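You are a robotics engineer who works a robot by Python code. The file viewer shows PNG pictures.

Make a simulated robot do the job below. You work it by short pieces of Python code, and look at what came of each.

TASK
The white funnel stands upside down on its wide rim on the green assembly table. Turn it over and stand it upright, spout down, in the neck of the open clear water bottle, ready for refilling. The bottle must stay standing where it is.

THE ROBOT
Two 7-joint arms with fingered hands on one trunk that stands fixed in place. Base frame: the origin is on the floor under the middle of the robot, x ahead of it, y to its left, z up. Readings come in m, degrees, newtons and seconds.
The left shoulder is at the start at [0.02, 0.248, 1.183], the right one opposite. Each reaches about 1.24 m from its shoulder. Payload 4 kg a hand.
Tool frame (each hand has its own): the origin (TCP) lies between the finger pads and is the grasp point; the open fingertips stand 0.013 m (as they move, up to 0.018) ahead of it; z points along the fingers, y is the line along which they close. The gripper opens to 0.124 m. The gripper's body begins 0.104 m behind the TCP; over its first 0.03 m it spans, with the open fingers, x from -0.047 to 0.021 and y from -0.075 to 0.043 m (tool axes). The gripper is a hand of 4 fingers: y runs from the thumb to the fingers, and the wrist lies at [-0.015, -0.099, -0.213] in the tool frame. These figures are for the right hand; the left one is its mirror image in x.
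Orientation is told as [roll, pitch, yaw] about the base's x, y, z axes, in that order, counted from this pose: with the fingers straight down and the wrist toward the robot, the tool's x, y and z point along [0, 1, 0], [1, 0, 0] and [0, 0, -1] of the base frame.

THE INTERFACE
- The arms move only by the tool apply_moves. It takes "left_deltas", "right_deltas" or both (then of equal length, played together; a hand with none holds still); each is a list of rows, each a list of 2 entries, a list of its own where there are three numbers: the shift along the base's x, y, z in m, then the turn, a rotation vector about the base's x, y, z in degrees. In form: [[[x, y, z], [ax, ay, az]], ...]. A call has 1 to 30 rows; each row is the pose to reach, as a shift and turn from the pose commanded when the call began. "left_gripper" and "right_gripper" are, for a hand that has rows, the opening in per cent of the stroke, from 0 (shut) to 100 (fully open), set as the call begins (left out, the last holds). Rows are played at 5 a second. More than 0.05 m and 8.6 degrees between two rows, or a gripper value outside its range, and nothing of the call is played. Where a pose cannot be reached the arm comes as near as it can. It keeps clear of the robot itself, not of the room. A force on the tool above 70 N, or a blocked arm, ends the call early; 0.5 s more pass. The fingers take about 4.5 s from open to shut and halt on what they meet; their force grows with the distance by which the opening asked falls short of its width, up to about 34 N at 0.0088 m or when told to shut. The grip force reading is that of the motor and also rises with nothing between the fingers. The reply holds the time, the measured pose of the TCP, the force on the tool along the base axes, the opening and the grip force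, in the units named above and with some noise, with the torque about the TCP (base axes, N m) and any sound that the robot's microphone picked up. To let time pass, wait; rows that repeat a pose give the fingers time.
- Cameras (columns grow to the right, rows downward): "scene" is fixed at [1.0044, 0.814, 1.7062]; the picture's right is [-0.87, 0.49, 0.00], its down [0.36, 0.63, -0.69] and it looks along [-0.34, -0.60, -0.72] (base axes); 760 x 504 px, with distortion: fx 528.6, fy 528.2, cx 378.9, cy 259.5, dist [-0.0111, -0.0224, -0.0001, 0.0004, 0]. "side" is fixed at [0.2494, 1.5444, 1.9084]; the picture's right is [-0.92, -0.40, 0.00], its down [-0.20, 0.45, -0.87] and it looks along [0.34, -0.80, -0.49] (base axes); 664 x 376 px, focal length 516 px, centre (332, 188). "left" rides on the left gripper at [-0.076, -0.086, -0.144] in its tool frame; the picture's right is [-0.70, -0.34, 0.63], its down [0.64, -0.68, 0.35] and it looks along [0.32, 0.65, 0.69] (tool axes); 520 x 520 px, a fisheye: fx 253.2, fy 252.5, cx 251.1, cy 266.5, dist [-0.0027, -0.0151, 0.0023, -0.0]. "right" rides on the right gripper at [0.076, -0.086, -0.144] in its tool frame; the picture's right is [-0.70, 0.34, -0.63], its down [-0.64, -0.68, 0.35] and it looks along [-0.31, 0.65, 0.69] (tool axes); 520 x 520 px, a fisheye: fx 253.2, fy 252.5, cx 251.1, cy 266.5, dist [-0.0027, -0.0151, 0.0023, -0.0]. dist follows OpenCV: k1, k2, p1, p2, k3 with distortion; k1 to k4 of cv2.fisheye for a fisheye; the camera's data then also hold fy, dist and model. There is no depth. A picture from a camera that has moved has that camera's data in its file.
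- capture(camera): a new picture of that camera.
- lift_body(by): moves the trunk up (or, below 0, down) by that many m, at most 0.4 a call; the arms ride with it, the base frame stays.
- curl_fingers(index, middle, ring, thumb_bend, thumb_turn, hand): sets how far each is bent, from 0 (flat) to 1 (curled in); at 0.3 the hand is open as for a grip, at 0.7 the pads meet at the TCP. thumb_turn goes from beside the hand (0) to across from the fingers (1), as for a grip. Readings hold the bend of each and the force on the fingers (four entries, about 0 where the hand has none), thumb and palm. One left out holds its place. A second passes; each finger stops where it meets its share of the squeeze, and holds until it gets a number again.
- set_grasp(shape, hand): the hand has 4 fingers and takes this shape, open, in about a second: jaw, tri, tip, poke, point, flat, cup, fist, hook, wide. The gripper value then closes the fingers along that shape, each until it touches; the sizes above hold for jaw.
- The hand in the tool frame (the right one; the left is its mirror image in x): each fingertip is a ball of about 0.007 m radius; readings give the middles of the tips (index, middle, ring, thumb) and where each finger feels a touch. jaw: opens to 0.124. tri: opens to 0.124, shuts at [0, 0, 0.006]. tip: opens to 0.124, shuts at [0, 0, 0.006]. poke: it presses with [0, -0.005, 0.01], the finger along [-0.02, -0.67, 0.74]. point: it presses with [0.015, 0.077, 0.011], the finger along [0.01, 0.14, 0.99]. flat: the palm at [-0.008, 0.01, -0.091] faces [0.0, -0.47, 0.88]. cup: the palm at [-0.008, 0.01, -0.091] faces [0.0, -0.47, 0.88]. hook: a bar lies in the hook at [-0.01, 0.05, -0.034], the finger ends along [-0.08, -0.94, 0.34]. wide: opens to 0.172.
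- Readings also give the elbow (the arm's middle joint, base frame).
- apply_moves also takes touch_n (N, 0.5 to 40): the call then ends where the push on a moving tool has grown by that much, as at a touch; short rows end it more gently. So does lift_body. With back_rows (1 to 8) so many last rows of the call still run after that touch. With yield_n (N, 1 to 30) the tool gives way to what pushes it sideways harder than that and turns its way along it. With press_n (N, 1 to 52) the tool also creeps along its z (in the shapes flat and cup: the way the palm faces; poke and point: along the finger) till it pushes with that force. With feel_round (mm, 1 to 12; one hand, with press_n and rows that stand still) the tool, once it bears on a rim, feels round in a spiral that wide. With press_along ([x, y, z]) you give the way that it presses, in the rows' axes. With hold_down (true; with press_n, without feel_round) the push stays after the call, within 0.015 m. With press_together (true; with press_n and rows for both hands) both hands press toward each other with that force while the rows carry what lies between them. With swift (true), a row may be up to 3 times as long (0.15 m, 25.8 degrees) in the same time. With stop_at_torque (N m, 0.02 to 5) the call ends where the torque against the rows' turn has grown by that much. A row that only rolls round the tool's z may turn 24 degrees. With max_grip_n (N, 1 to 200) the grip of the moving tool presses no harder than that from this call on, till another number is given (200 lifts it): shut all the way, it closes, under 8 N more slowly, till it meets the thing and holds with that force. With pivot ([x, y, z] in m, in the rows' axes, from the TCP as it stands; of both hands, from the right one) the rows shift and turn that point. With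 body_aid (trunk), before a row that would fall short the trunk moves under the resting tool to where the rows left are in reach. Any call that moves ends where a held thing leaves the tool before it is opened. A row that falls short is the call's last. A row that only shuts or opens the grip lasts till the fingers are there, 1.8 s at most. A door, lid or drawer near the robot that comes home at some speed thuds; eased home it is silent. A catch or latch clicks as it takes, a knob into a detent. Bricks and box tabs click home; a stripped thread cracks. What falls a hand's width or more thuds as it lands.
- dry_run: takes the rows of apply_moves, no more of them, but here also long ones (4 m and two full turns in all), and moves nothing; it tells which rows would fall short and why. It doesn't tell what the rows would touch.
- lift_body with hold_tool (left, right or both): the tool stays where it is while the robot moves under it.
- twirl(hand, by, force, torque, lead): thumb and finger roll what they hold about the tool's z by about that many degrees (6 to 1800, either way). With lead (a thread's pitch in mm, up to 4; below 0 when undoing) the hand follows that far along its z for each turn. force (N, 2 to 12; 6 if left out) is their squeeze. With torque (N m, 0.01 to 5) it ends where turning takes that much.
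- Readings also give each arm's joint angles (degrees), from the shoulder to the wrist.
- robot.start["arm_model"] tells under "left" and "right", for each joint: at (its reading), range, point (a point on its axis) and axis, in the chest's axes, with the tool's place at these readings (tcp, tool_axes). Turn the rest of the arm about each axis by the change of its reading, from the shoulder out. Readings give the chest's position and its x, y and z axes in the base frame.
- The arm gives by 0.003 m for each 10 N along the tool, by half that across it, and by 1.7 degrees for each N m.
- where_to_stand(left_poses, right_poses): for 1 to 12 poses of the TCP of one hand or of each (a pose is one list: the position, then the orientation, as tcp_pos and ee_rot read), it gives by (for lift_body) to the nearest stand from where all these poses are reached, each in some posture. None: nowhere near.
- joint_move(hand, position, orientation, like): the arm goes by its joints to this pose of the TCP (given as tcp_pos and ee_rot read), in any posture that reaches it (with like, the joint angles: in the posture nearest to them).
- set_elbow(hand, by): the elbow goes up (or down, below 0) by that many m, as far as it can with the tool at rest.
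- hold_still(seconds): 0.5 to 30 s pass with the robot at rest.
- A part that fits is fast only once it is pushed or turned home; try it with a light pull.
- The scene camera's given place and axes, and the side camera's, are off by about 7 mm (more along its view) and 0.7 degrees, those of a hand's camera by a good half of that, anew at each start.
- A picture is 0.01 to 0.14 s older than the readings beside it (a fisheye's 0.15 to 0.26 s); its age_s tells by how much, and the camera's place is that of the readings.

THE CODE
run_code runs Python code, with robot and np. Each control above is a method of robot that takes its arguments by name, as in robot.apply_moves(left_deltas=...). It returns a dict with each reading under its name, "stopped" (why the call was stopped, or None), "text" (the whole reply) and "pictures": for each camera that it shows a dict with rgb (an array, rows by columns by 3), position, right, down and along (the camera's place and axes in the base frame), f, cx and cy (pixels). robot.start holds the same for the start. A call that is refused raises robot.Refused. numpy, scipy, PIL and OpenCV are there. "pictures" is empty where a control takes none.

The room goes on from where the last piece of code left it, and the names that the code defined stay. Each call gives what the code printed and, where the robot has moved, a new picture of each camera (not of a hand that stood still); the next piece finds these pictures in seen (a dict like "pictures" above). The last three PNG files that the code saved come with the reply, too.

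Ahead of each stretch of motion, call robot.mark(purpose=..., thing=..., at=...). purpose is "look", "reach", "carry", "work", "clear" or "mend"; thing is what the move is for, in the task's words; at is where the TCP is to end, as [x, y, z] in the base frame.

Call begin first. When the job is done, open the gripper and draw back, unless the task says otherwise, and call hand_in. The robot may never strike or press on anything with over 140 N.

Request:
begin()

```text
The code runs in /workdir/runs/start0.
t: 0.0
left_tcp_pos: [0.5558, 0.4537, 1.236]
left_ee_rot: [-0.1, 0.1, 0.0]
left_contact_force: [0.3, 0.2, 0.5]
left_wrist_torque: [0.01, -0.04, -0.01]
left_gripper_width: 0.1238
left_grasp_force: 0.1
left_shape: jaw
left_bend: [0.3, 0.3, 0.3, 0.3, 0.98]
left_finger forces: [0.0, 0.0, 0.1, 0.0, 0.0, 0.0]
left_fingertips: [[-0.0075, 0.0687, 0.0052], [0.0087, 0.0692, 0.0054], [0.0266, 0.0702, -0.0003], [-0.0007, -0.069, 0.0009]]
left_joint angles: [66.2, 68.4, -20.8, 121.6, 76.8, -106.0, 38.4]
left_elbow: [0.2195, 0.7278, 1.1266]
right_tcp_pos: [0.818, -0.1048, 1.2547]
right_ee_rot: [-0.2, 0.1, 0.1]
right_contact_force: [-1.2, -0.3, -0.4]
right_wrist_torque: [-0.03, -0.02, -0.02]
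right_gripper_width: 0.1236
right_grasp_force: 0.0
right_shape: jaw
right_bend: [0.3, 0.3, 0.3, 0.3, 0.98]
right_finger forces: [0.0, 0.1, 0.1, 0.1, 0.0, 0.1]
right_fingertips: [[0.0077, 0.0691, 0.0049], [-0.009, 0.0691, 0.0055], [-0.026, 0.07, -0.0003], [0.0005, -0.0693, 0.0012]]
right_joint angles: [96.2, 29.0, -61.4, 89.7, -119.4, 99.1, -129.2]
right_elbow: [0.4894, -0.4714, 1.2312]
trunk travel left (down, up): [-0.341, 0.137]
chest position: [-0.0153, 0.0028, 1.1822]
chest axes: [[0.9987, 0.0001, -0.0512], [-0.0002, 1.0, -0.0023], [0.0512, 0.0023, 0.9987]]
at 0 s; pictures: scene, right, left, side
```

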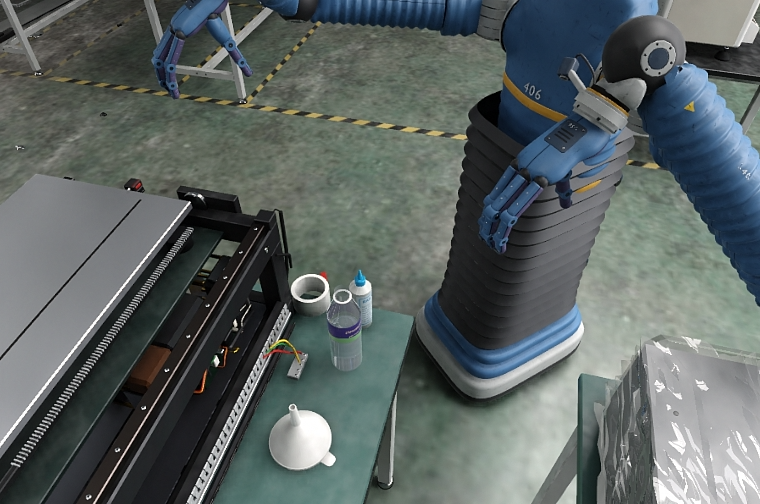

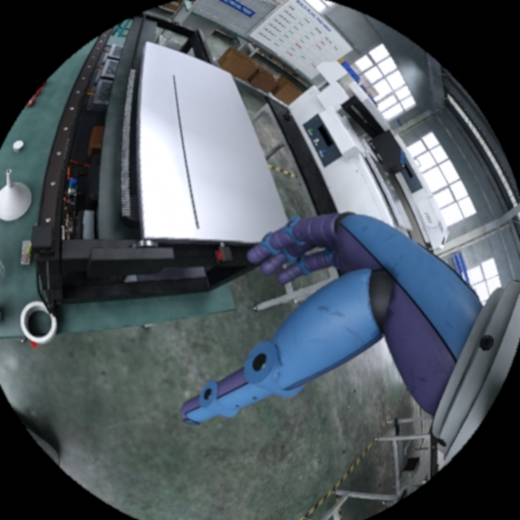

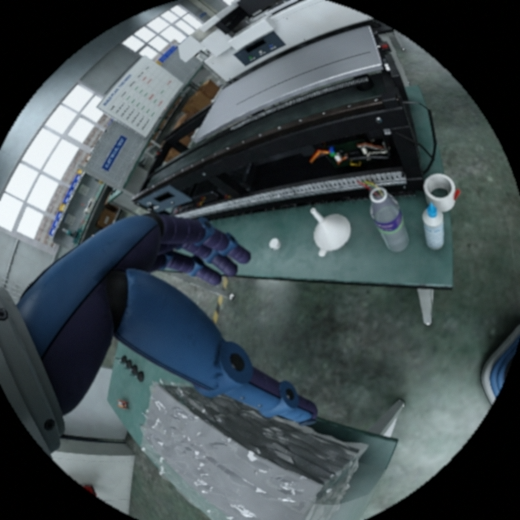

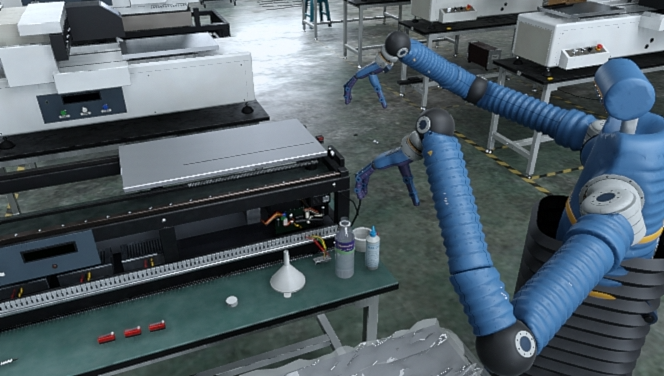

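```python
import cv2, json
from PIL import Image
S=robot.start
print(S.keys())
for k,p in S['pictures'].items():
    print(k,{a:(b if a!='rgb' else b.shape) for a,b in p.items()})
print(json.dumps(S['arm_model'],default=lambda o:np.asarray(o).tolist()))
def crop(p,box,s,name):
    im=Image.fromarray(np.asarray(p['rgb'],dtype=np.uint8)).crop(box)
    im=im.resize((im.width*s,im.height*s),Image.BICUBIC); im.save(name)
P=S['pictures']
crop(P['scene'],(240,255,420,495),5,'a.png')
crop(P['side'],(215,200,405,320),6,'b.png')
crop(P['left'],(290,160,470,280),6,'c.png')
```

```text
dict_keys(['stopped', 'text', 't', 'left_tcp_pos', 'left_ee_rot', 'left_contact_force', 'left_wrist_torque', 'left_gripper_width', 'left_grasp_force', 'left_shape', 'left_bend', 'left_finger forces', 'left_fingertips', 'left_joint angles', 'left_elbow', 'right_tcp_pos', 'right_ee_rot', 'right_contact_force', 'right_wrist_torque', 'right_gripper_width', 'right_grasp_force', 'right_shape', 'right_bend', 'right_finger forces', 'right_fingertips', 'right_joint angles', 'right_elbow', 'trunk travel left (down, up)', 'chest position', 'chest axes', 'pictures', 'arm_model'])
scene {'position': array([1.0044, 0.814 , 1.7062]), 'right': array([-0.8697,  0.4936,  0.    ]), 'down': array([ 0.3572,  0.6294, -0.6901]), 'along': array([-0.3407, -0.6002, -0.7237]), 'f': 528.6, 'cx': 378.9, 'cy': 259.5, 'fy': 528.2, 'dist': array([-0.0111, -0.0224, -0.0001,  0.0004,  0.    ]), 'model': 'radial', 'age_s': 0.08, 'rgb': (504, 760, 3)}
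right {'position': array([ 0.7326, -0.0283,  1.3987]), 'right': array([ 0.3377, -0.6957,  0.634 ]), 'down': array([-0.6822, -0.645 , -0.3444]), 'along': array([ 0.6485, -0.3161, -0.6924]), 'f': 253.2, 'cx': 251.1, 'cy': 266.5, 'fy': 252.5, 'dist': array([-0.0027, -0.0151,  0.0023, -0.    ]), 'model': 'fisheye', 'age_s': 0.2, 'rgb': (520, 520, 3)}
left {'position': array([0.4694, 0.3777, 1.3813]), 'right': array([-0.337 , -0.6971, -0.6329]), 'down': array([-0.6819,  0.6442, -0.3465]), 'along': array([ 0.6492,  0.3148, -0.6924]), 'f': 253.2, 'cx': 251.1, 'cy': 266.5, 'fy': 252.5, 'dist': array([-0.0027, -0.0151,  0.0023, -0.    ]), 'model': 'fisheye', 'age_s': 0.182, 'rgb': (520, 520, 3)}
side {'position': array([0.2494, 1.5444, 1.9084]), 'right': array([-0.9183, -0.3959,  0.    ]), 'down': array([-0.1954,  0.4533, -0.8697]), 'along': array([ 0.3443, -0.7986, -0.4936]), 'f': 516.5, 'cx': 332.0, 'cy': 188.0, 'age_s': 0.112, 'rgb': (376, 664, 3)}
{"left": {"at": [66.21, 68.39, -20.81, 121.59, 76.78, -105.95, 38.43], "range": [[-66.0, 170.0], [-23.0, 147.0], [-147.0, 147.0], [2.0, 144.0], [-164.0, 164.0], [-115.0, 115.0], [-172.0, 172.0]], "point": [[0.0343, 0.1601, 0.0022], [0.0343, 0.2454, 0.0024], [0.0869, 0.3905, -0.0202], [0.2345, 0.7242, -0.0464], [0.3193, 0.6584, 0.0695], [0.4495, 0.4626, 0.2958], [0.4849, 0.4628, 0.2538]], "axis": [[0.0001, -1.0, -0.0023], [0.399, -0.002, 0.9169], [-0.3376, -0.9301, 0.1449], [0.6551, -0.3427, -0.6733], [-0.3989, 0.5999, -0.6935], [-0.4748, -0.7821, -0.4035], [-0.6447, -0.0031, 0.7645]], "slides": [false, false, false, false, false, false, false], "tcp": [0.5601, 0.4484, 0.0883], "tool_axes": [[-0.0005, 1.0, 0.0036], [0.9985, 0.0003, 0.0548], [0.0548, 0.0036, -0.9985]]}, "right": {"at": [96.24, 29.05, -61.42, 89.68, -119.36, 99.14, -129.16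], "range": [[-66.0, 170.0], [-23.0, 147.0], [-147.0, 147.0], [2.0, 144.0], [-164.0, 164.0], [-115.0, 115.0], [-172.0, 172.0]], "point": [[0.0343, -0.1654, 0.0015], [0.0343, -0.2507, 0.0013], [0.1698, -0.3265, 0.0166], [0.4995, -0.4752, 0.0715], [0.5886, -0.3758, 0.1558], [0.7107, -0.1265, 0.3274], [0.7462, -0.1263, 0.2854]], "axis": [[0.0001, -1.0, -0.0023], [0.1135, 0.0023, -0.9935], [0.8686, -0.4856, 0.0981], [-0.3304, -0.4202, 0.8452], [0.374, 0.7639, 0.526], [-0.5933, 0.6329, -0.4974], [0.6443, 0.003, -0.7647]], "slides": [false, false, false, false, false, false, false], "tcp": [0.8212, -0.1107, 0.12], "tool_axes": [[-0.0005, 1.0, 0.0036], [0.9985, 0.0003, 0.0544], [0.0544, 0.0036, -0.9985]]}}
at 0 s; pictures: a.png, b.png, c.png
```

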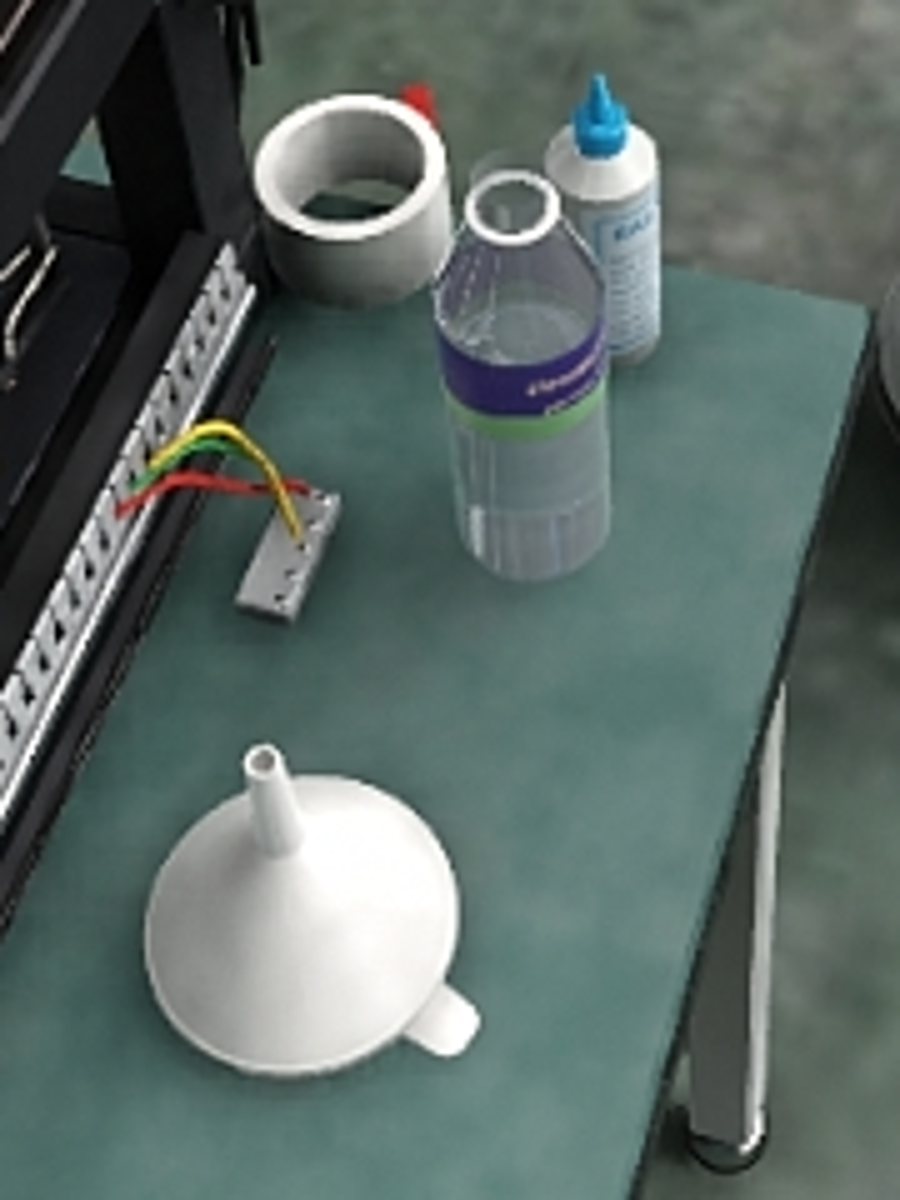

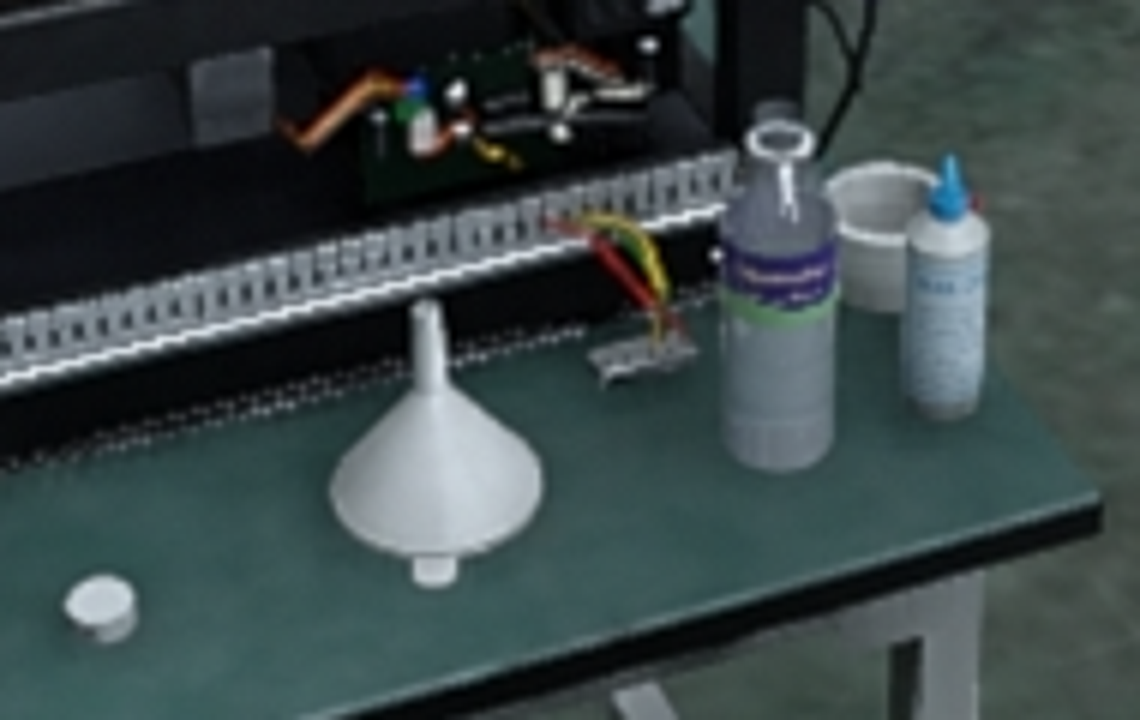

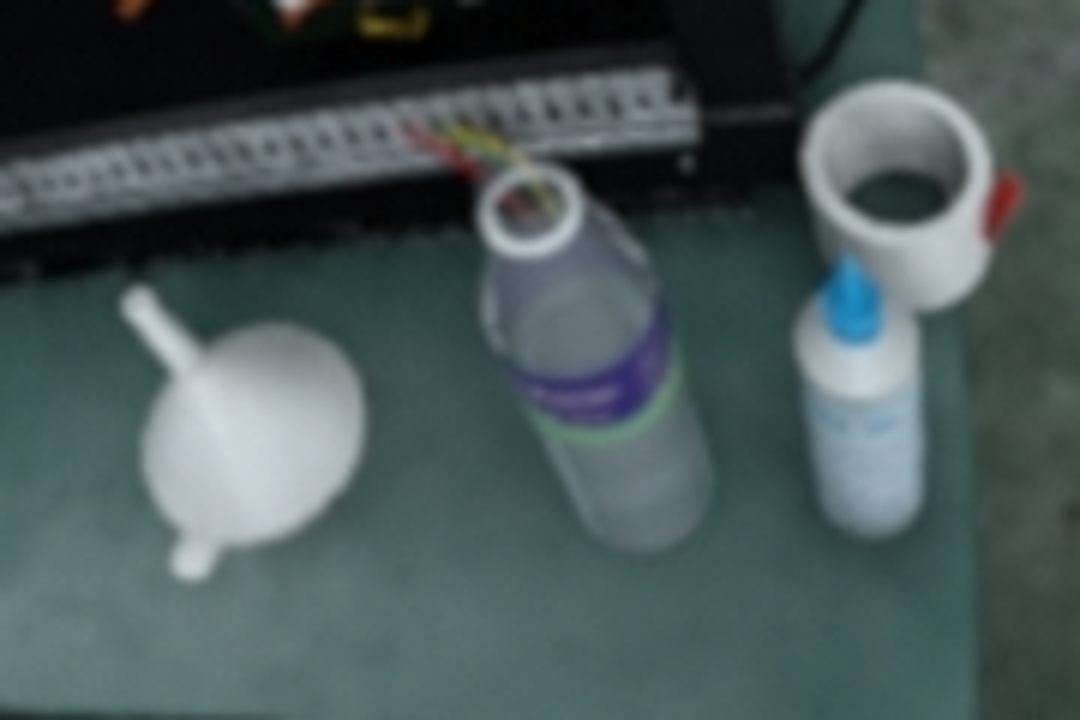

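```python
from scipy.spatial.transform import Rotation as Rot
from scipy.optimize import least_squares
def Rc(p): return np.array([p['right'],p['down'],p['along']],float)
def proj(p,X):
    X=np.atleast_2d(np.asarray(X,float)); c=(X-p['position'])@Rc(p).T
    fx=p['f']; fy=p.get('fy',fx); m=p.get('model'); d=p.get('dist')
    if m=='fisheye':
        r=np.hypot(c[:,0],c[:,1]); th=np.arctan2(r,c[:,2])
        td=th*(1+d[0]*th**2+d[1]*th**4+d[2]*th**6+d[3]*th**8)
        x=td*c[:,0]/np.maximum(r,1e-12); y=td*c[:,1]/np.maximum(r,1e-12)
    else:
        x=c[:,0]/c[:,2]; y=c[:,1]/c[:,2]
        if d is not None:
            r2=x*x+y*y; k=1+d[0]*r2+d[1]*r2**2+d[4]*r2**3
            x,y=x*k+2*d[2]*x*y+d[3]*(r2+2*x*x), y*k+d[2]*(r2+2*y*y)+2*d[3]*x*y
    return np.c_[fx*x+p['cx'],fy*y+p['cy']]
def ray(p,uv):
    fx=p['f']; fy=p.get('fy',fx); m=p.get('model'); d=p.get('dist')
    x=(uv[0]-p['cx'])/fx; y=(uv[1]-p['cy'])/fy
    if m=='fisheye':
        td=np.hypot(x,y); th=td
        for i in range(30): th=td/(1+d[0]*th**2+d[1]*th**4+d[2]*th**6+d[3]*th**8)
        v=np.array([np.sin(th)*x/td,np.sin(th)*y/td,np.cos(th)])
    else:
        if d is not None:
            K=np.array([[fx,0,p['cx']],[0,fy,p['cy']],[0,0,1.]])
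            x,y=cv2.undistortPoints(np.array([[uv]],float),K,np.array(d,float))[0,0]
        v=np.array([x,y,1.]); v/=np.linalg.norm(v)
    return Rc(p).T@v
def tri(obs):
    A=np.zeros((3,3)); b=np.zeros(3)
    for p,uv in obs:
        v=ray(p,uv); M=np.eye(3)-np.outer(v,v); A+=M; b+=M@p['position']
    X=np.linalg.solve(A,b)
    return X,[np.round(proj(p,X)[0]-uv,1) for p,uv in obs]
def onz(p,uv,z):
    v=ray(p,uv); return p['position']+v*(z-p['position'][2])/v[2]
np.set_printoptions(precision=4,suppress=True,linewidth=160)
def uc(box,s,x,y): return np.array([box[0]+(x+.5)/s-.5,box[1]+(y+.5)/s-.5])
A=lambda x,y:(P['scene'],uc((240,255),5,x,y))
B=lambda x,y:(P['side'],uc((215,200),6,x,y))
C=lambda x,y:(P['left'],uc((290,160),6,x,y))
pts={'tip':[A(262,761),B(426,304),C(137,300)],
'rimc':[A(302,925),B(436,488),C(254,436)],
'collar':[A(512,207),B(780,139),C(530,210)],
'bluetip':[A(598,76),B(950,156),C(848,258)],
'tab':[A(468,1040),B(434,585),C(188,578)],
'roll':[A(350,167),B(885,203),C(896,160)],
'corner':[A(868,308),B(1100,492)]}
for k,o in pts.items():
    print(k,*tri(o))
    if len(o)==3: print('   ',tri(o[:2])[0],tri([o[0],o[2]])[0],tri(o[1:])[0])
# averaged pictures
def avg(cam,n=6):
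    ps=[robot.capture(camera=cam)['pictures'][cam] for i in range(n)]
    p=dict(ps[-1]); p['rgb']=np.mean([q['rgb'].astype(float) for q in ps],0).round().astype(np.uint8); return p
P0={c:avg(c) for c in ['scene','side','left','right']}
crop(P0['scene'],(0,0,760,504),2,'a.png')
crop(P0['side'],(0,0,664,376),2,'b.png')
crop(P0['right'],(0,120,100,360),5,'c.png')
```

```text
tip [0.9178 0.3707 0.91  ] [array([ 0.1, -2.4]), array([0. , 1.7]), array([-1.1, -1.1])]
    [0.9181 0.3757 0.9176] [0.9188 0.3707 0.903 ] [0.9151 0.3702 0.9132]
rimc [0.9173 0.3711 0.7851] [array([ 0.6, -1.6]), array([0.1, 1.5]), array([-0.8, -1.3])]
    [0.9183 0.3742 0.7915] [0.9182 0.3708 0.7774] [0.9139 0.3716 0.789 ]
collar [0.7618 0.2546 0.984 ] [array([ 0.3, -3. ]), array([-0.1,  2.3]), array([-1.4, -2. ])]
    [0.7636 0.259  0.99  ] [0.7625 0.2534 0.975 ] [0.7569 0.2569 0.9913]
bluetip [0.6892 0.1821 0.9468] [array([ 0.4, -3.3]), array([-0.1,  2.4]), array([-1.6, -2.1])]
    [0.6918 0.1868 0.9527] [0.6891 0.1787 0.9346] [0.6831 0.1879 0.9585]
tab [0.8828 0.4392 0.7827] [array([ 1. , -1.3]), array([0.2, 1.4]), array([-0.7, -1.6])]
    [0.8845 0.4406 0.7875] [0.8834 0.4394 0.7753] [0.8793 0.4399 0.7865]
roll [0.7619 0.0785 0.83  ] [array([-0.1, -3.4]), array([0.1, 2.2]), array([-1.5, -1.2])]
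    [0.7638 0.0872 0.8387] [0.7622 0.0735 0.8163] [0.7565 0.0832 0.8406]
corner [0.5832 0.2266 0.7815] [array([ 0.3, -3.2]), array([-1.4,  1.6])]
at 0 s; pictures: a.png, b.png, c.png
```

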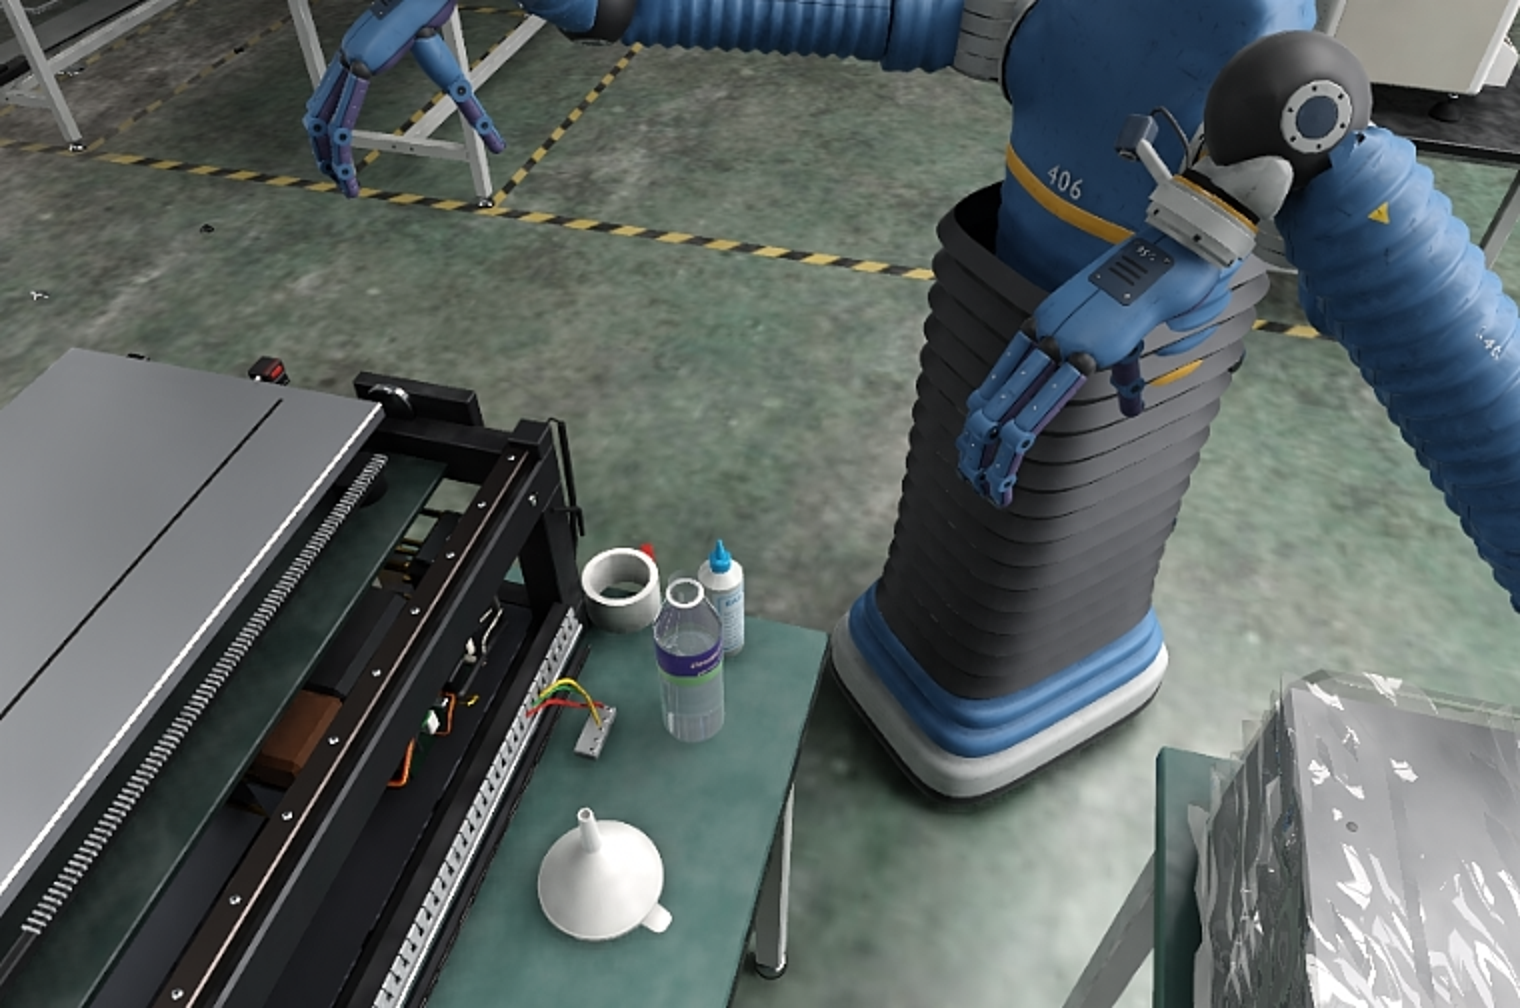

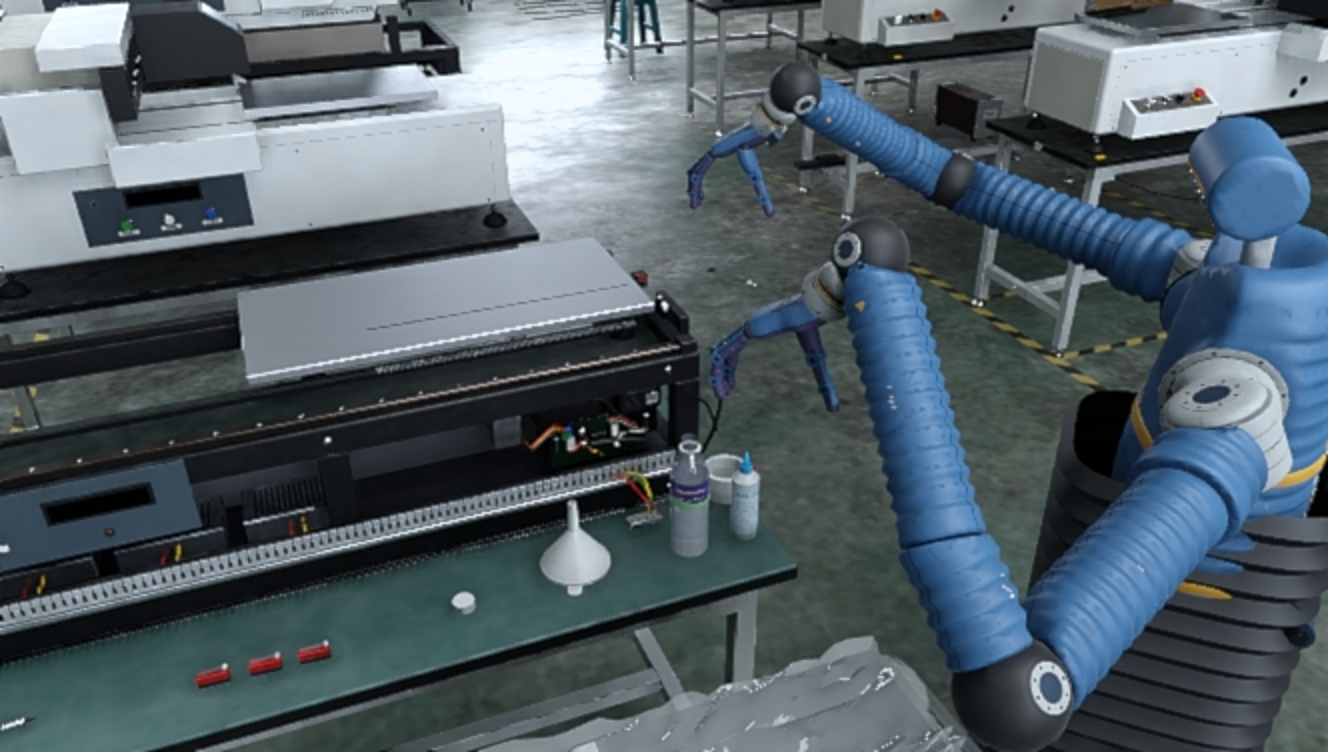

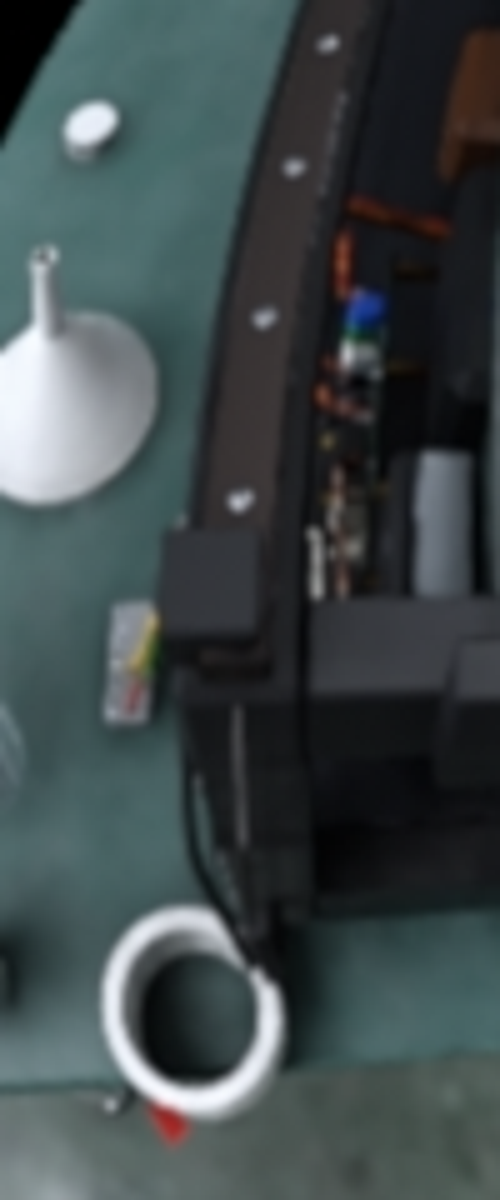

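```python
from PIL import ImageDraw
R0=np.array([[0,1,0],[1,0,0],[0,0,-1.]]).T
def Rt(e): return Rot.from_euler('xyz',e,degrees=True).as_matrix()@R0
def eul(R): return Rot.from_matrix(R@R0.T).as_euler('xyz',degrees=True)
def tips(r,h): return np.array(r[h+'_tcp_pos'])+np.array(r[h+'_fingertips'])@Rt(r[h+'_ee_rot']).T
def view(p,box,s,pts=None,lines=None,gamma=1.0,grid=0):
    a=np.asarray(p['rgb'],float); a=(255*(a/255)**gamma).astype(np.uint8)
    im=Image.fromarray(a).crop(box); im=im.resize((im.width*s,im.height*s),Image.BICUBIC)
    d=ImageDraw.Draw(im)
    f=lambda X:(proj(p,X)-np.array(box[:2])+.5)*s-.5
    if pts is not None:
        for u,v in f(pts): d.ellipse([u-2,v-2,u+2,v+2],fill=(255,0,0))
    if lines is not None:
        for L in lines: d.line([tuple(q) for q in f(L)],fill=(255,255,0),width=1)
    return im
def cat(ims,name):
    W=sum(i.width for i in ims); H=max(i.height for i in ims); o=Image.new('RGB',(W,H)); x=0
    for i in ims: o.paste(i,(x,0)); x+=i.width
    o.save(name)
TL=tips(S,'left'); TR=tips(S,'right')
cat([view(P0['scene'],(470,160,590,270),6,TL,gamma=.6),view(P0['scene'],(140,10,260,120),6,TR,gamma=.6)],'a.png')
cat([view(P0['side'],(345,145,435,220),8,TL,gamma=.6),view(P0['side'],(325,50,415,125),8,TR,gamma=.6)],'b.png')
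cat([view(P0['left'],(150,200,330,440),4,TL,gamma=.6),view(P0['right'],(160,200,340,440),4,TR,gamma=.6)],'c.png')
```

```text
at 0 s; pictures: a.png, b.png, c.png
```

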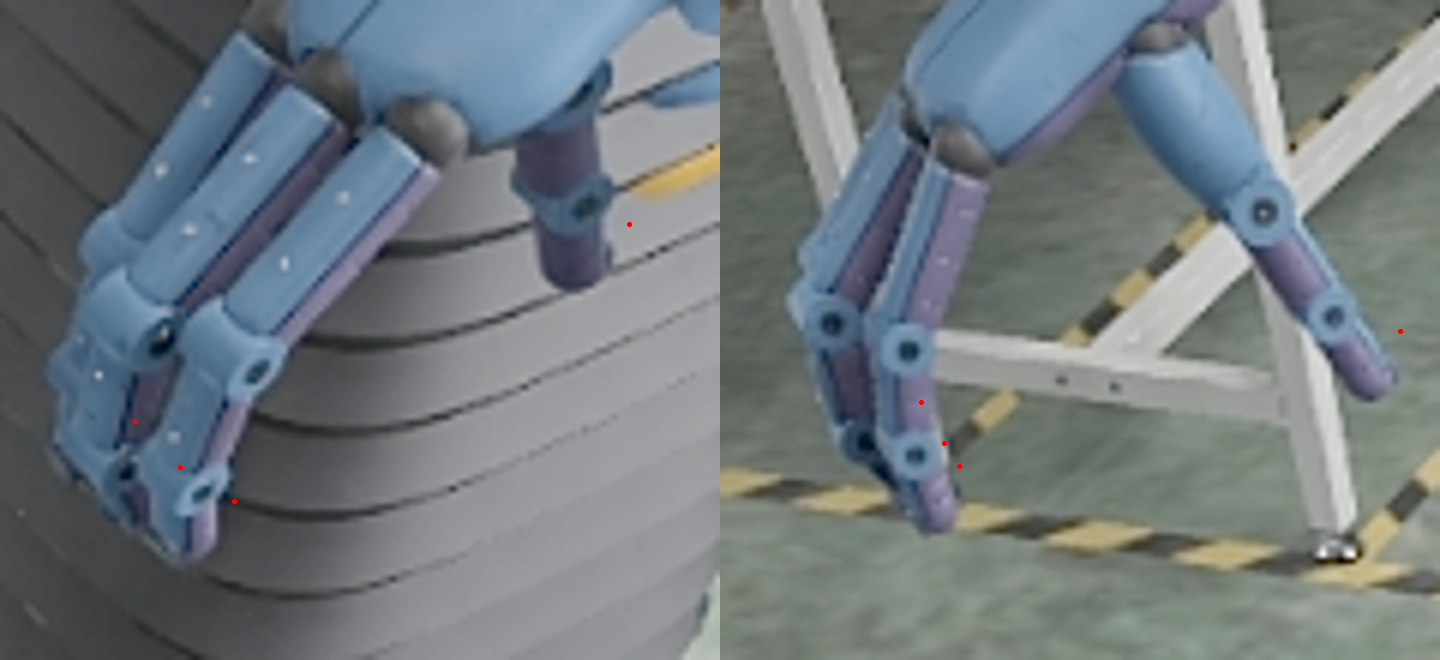

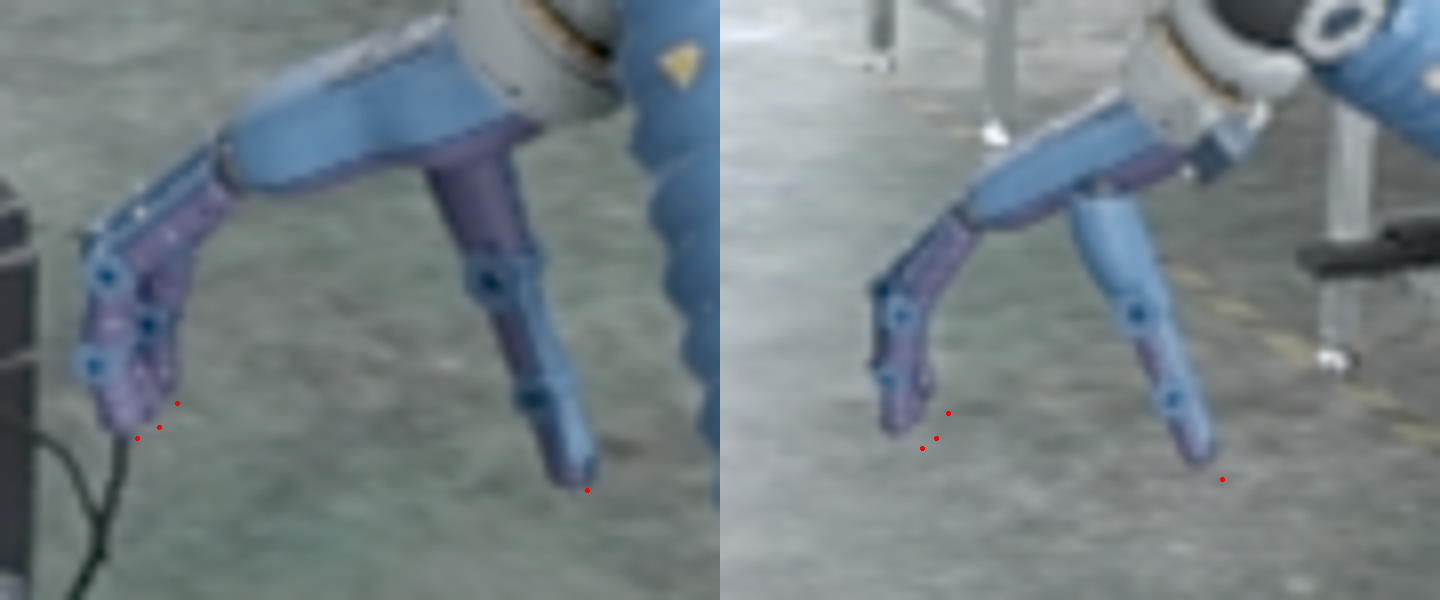

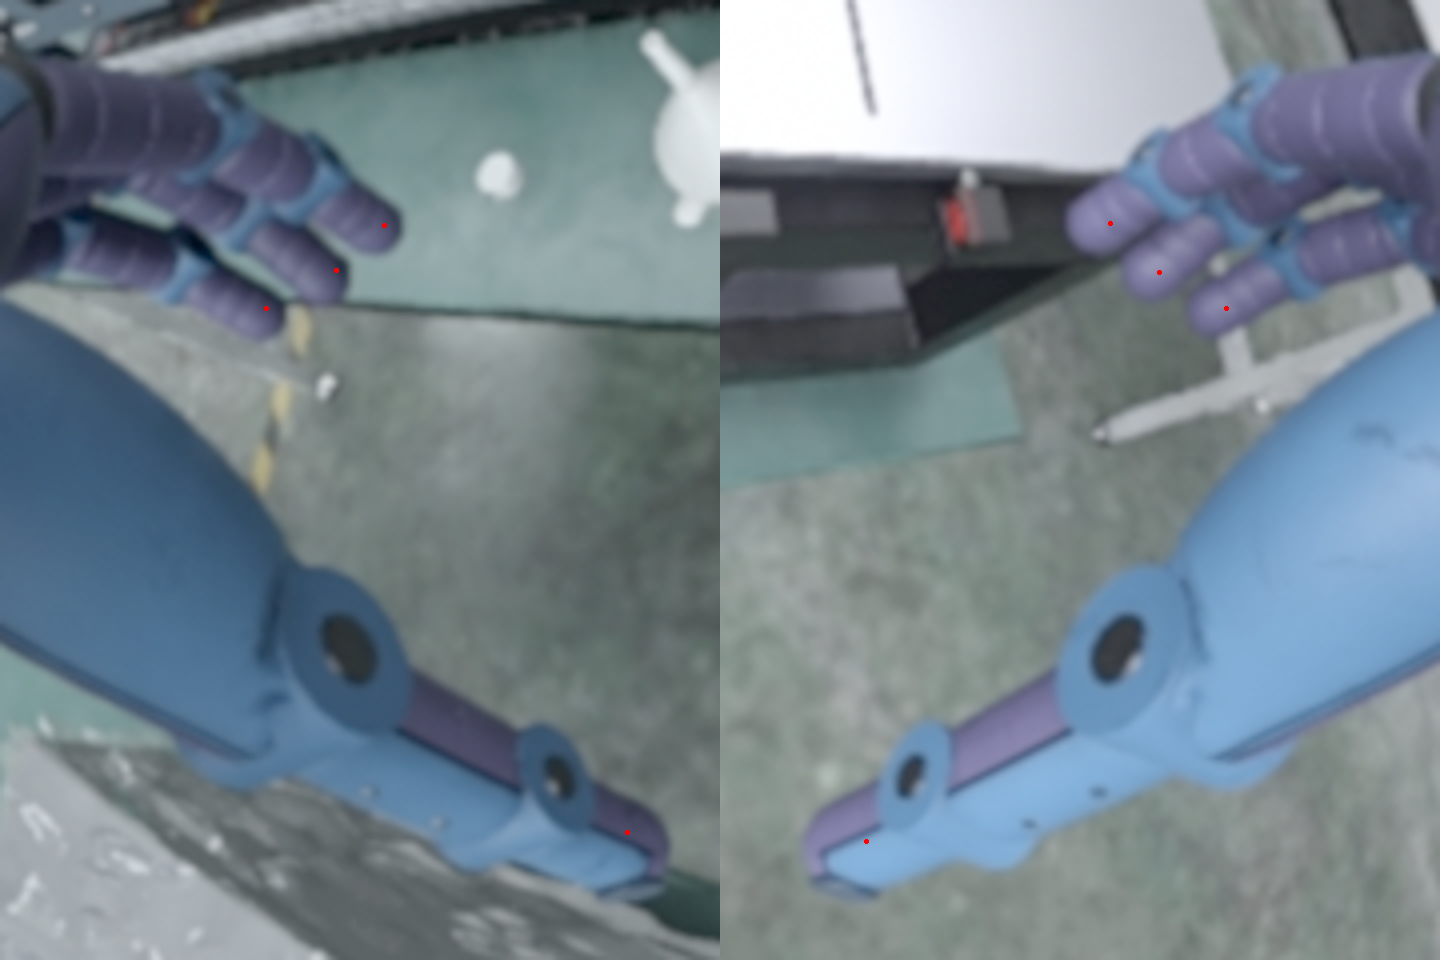

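```python
view(P0['scene'],(20,160,320,504),4,gamma=.7).save('a.png')
view(P0['left'],(220,0,480,340),4,gamma=.7).save('b.png')
view(P0['side'],(100,100,420,330),4,gamma=.7).save('c.png')
```

```text
at 0 s; pictures: a.png, b.png, c.png
```

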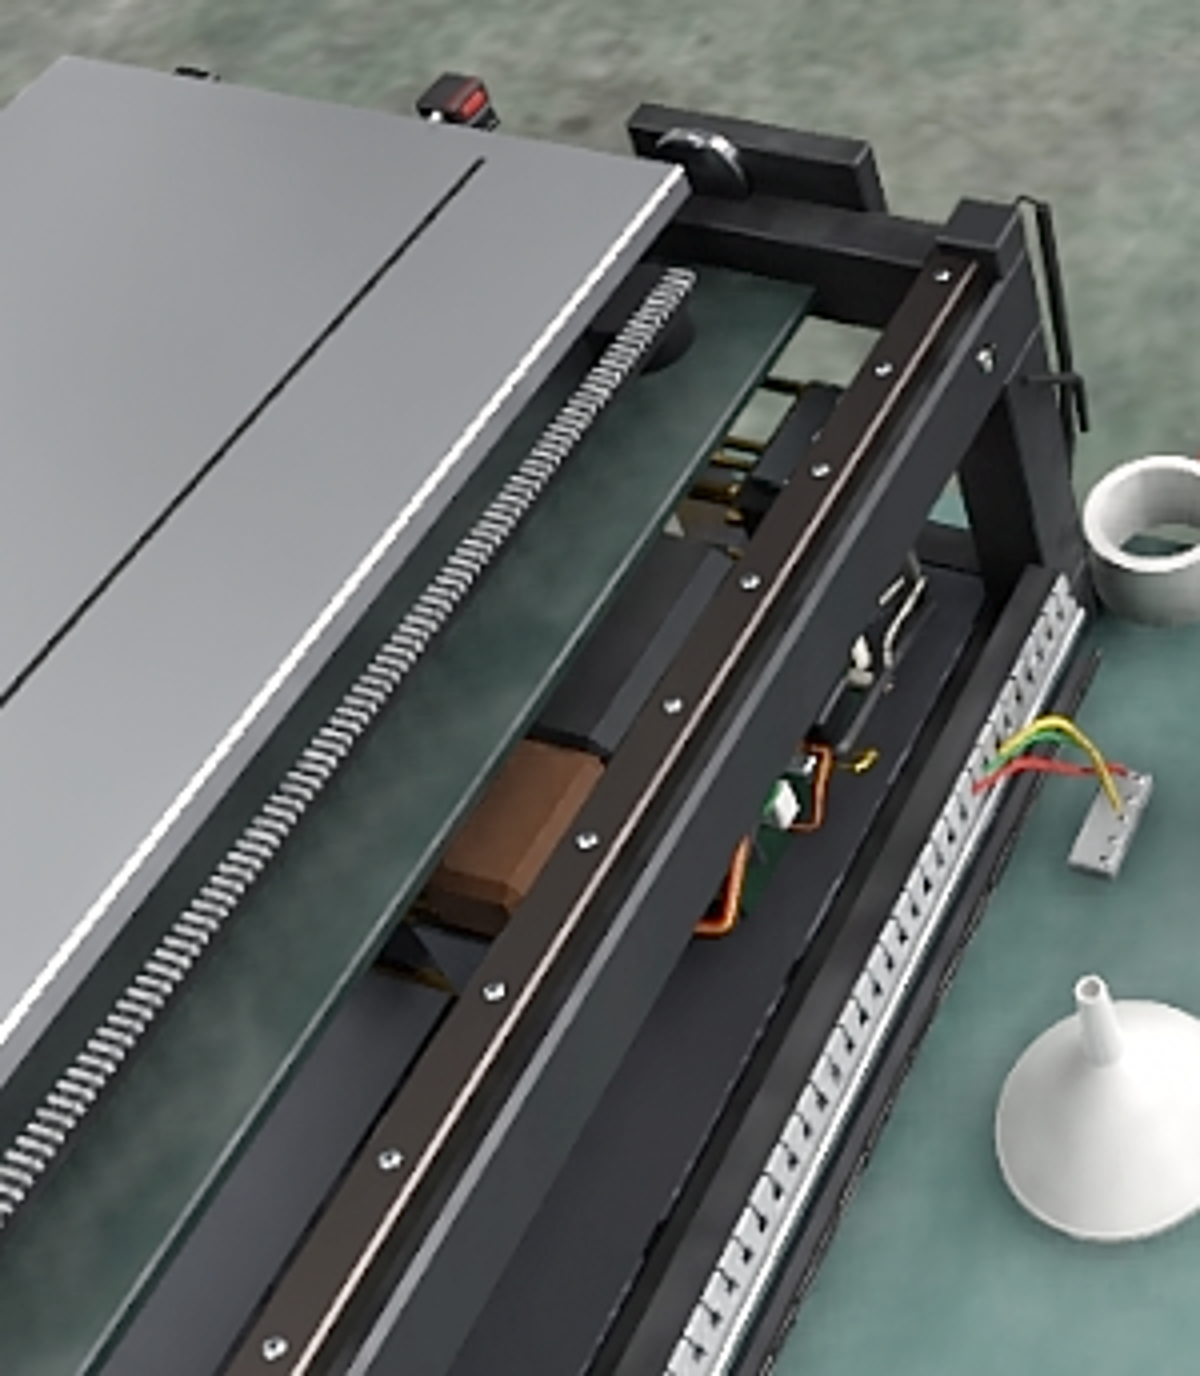

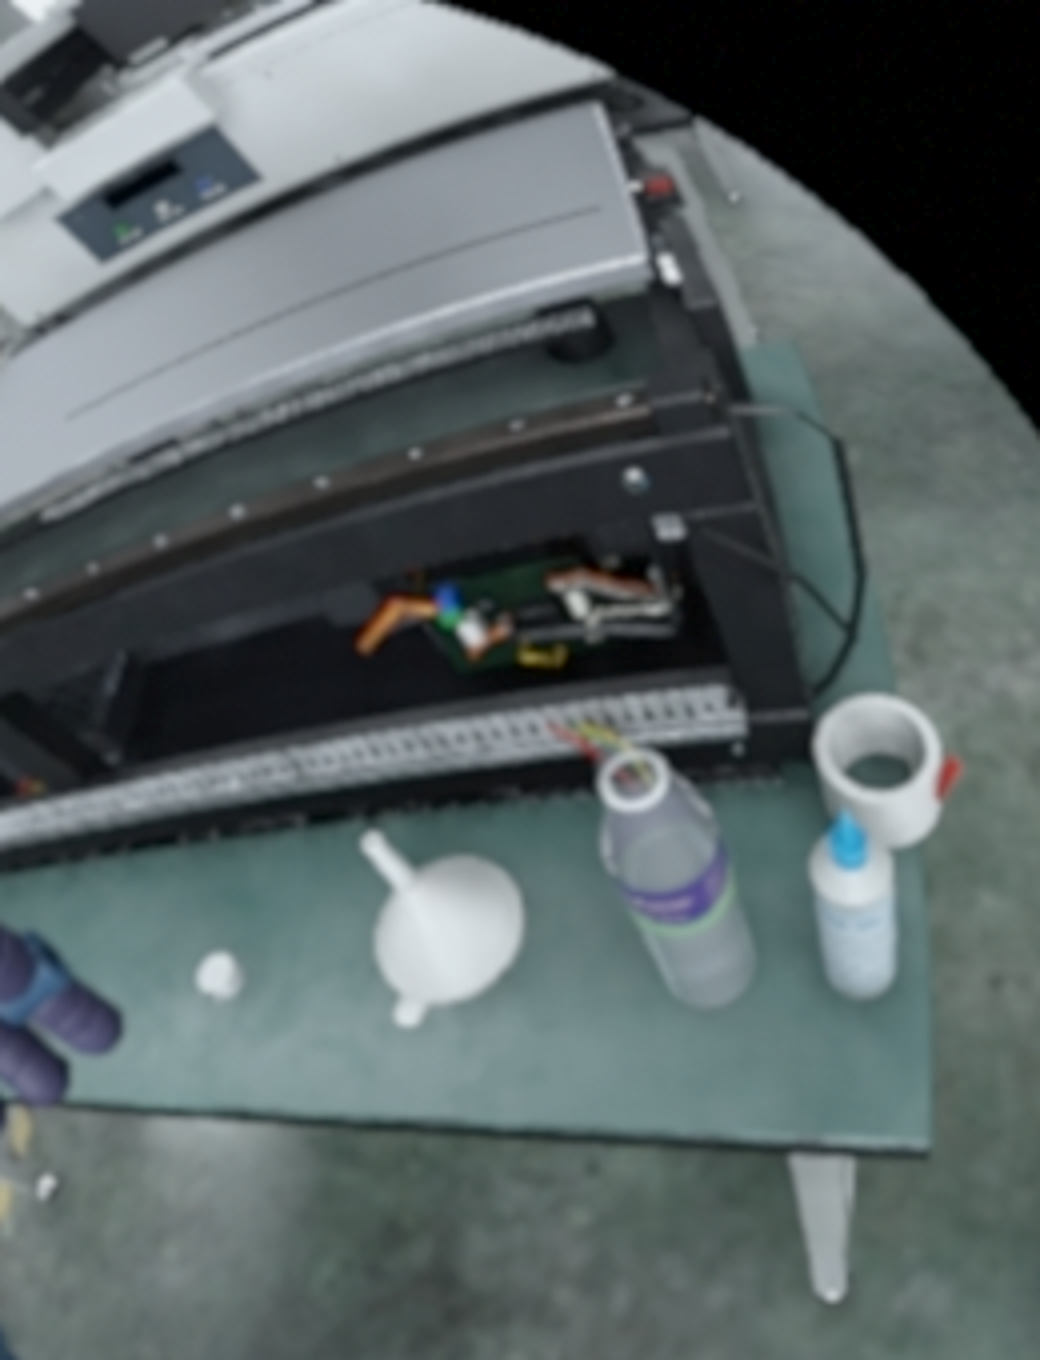

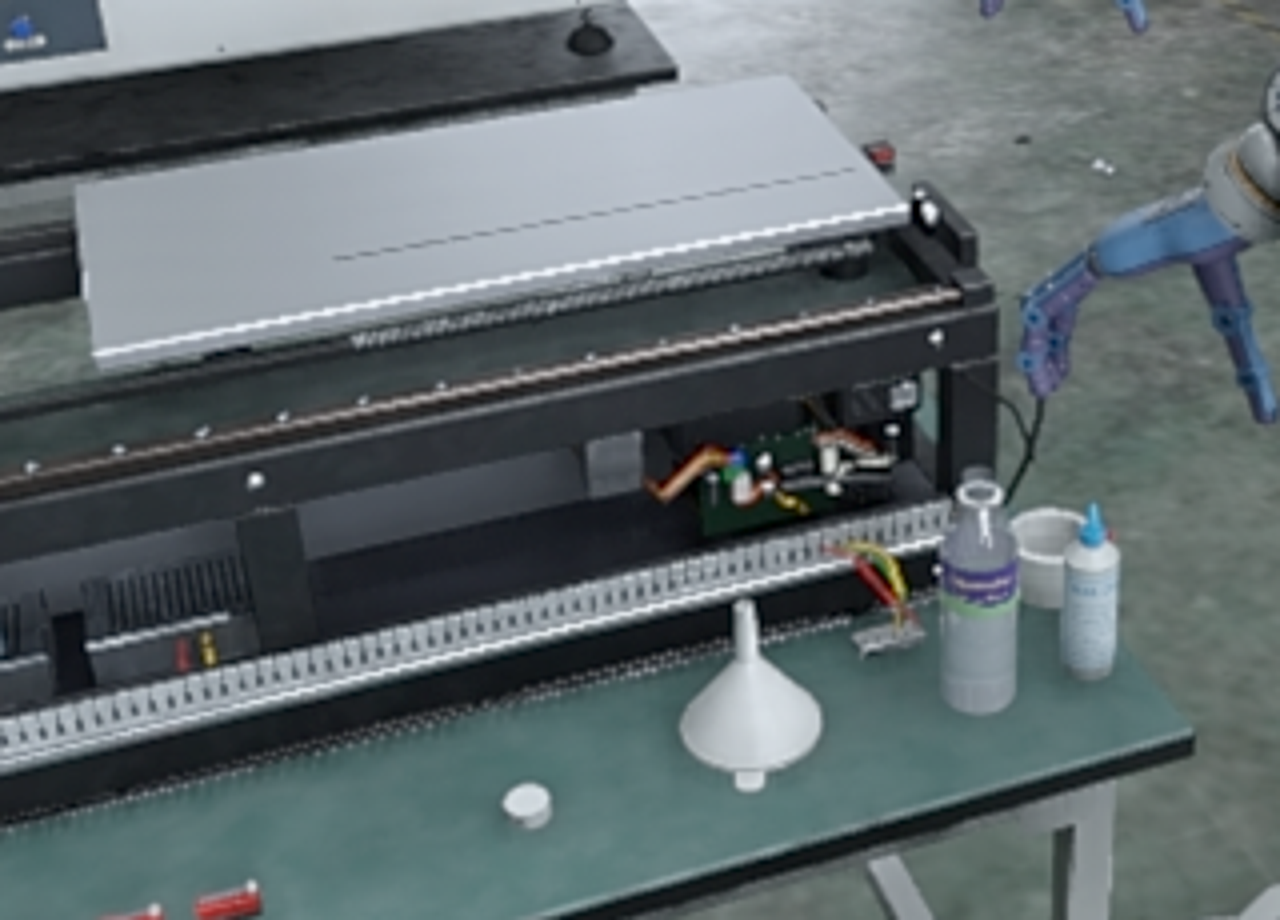

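```python
view(P0['right'],(0,20,300,360),4,gamma=.7).save('a.png')
view(P0['left'],(90,330,420,520),4,gamma=.7).save('b.png')
view(P0['scene'],(560,320,760,504),4,gamma=1).save('c.png')
```

```text
at 0 s; pictures: a.png, b.png, c.png
```

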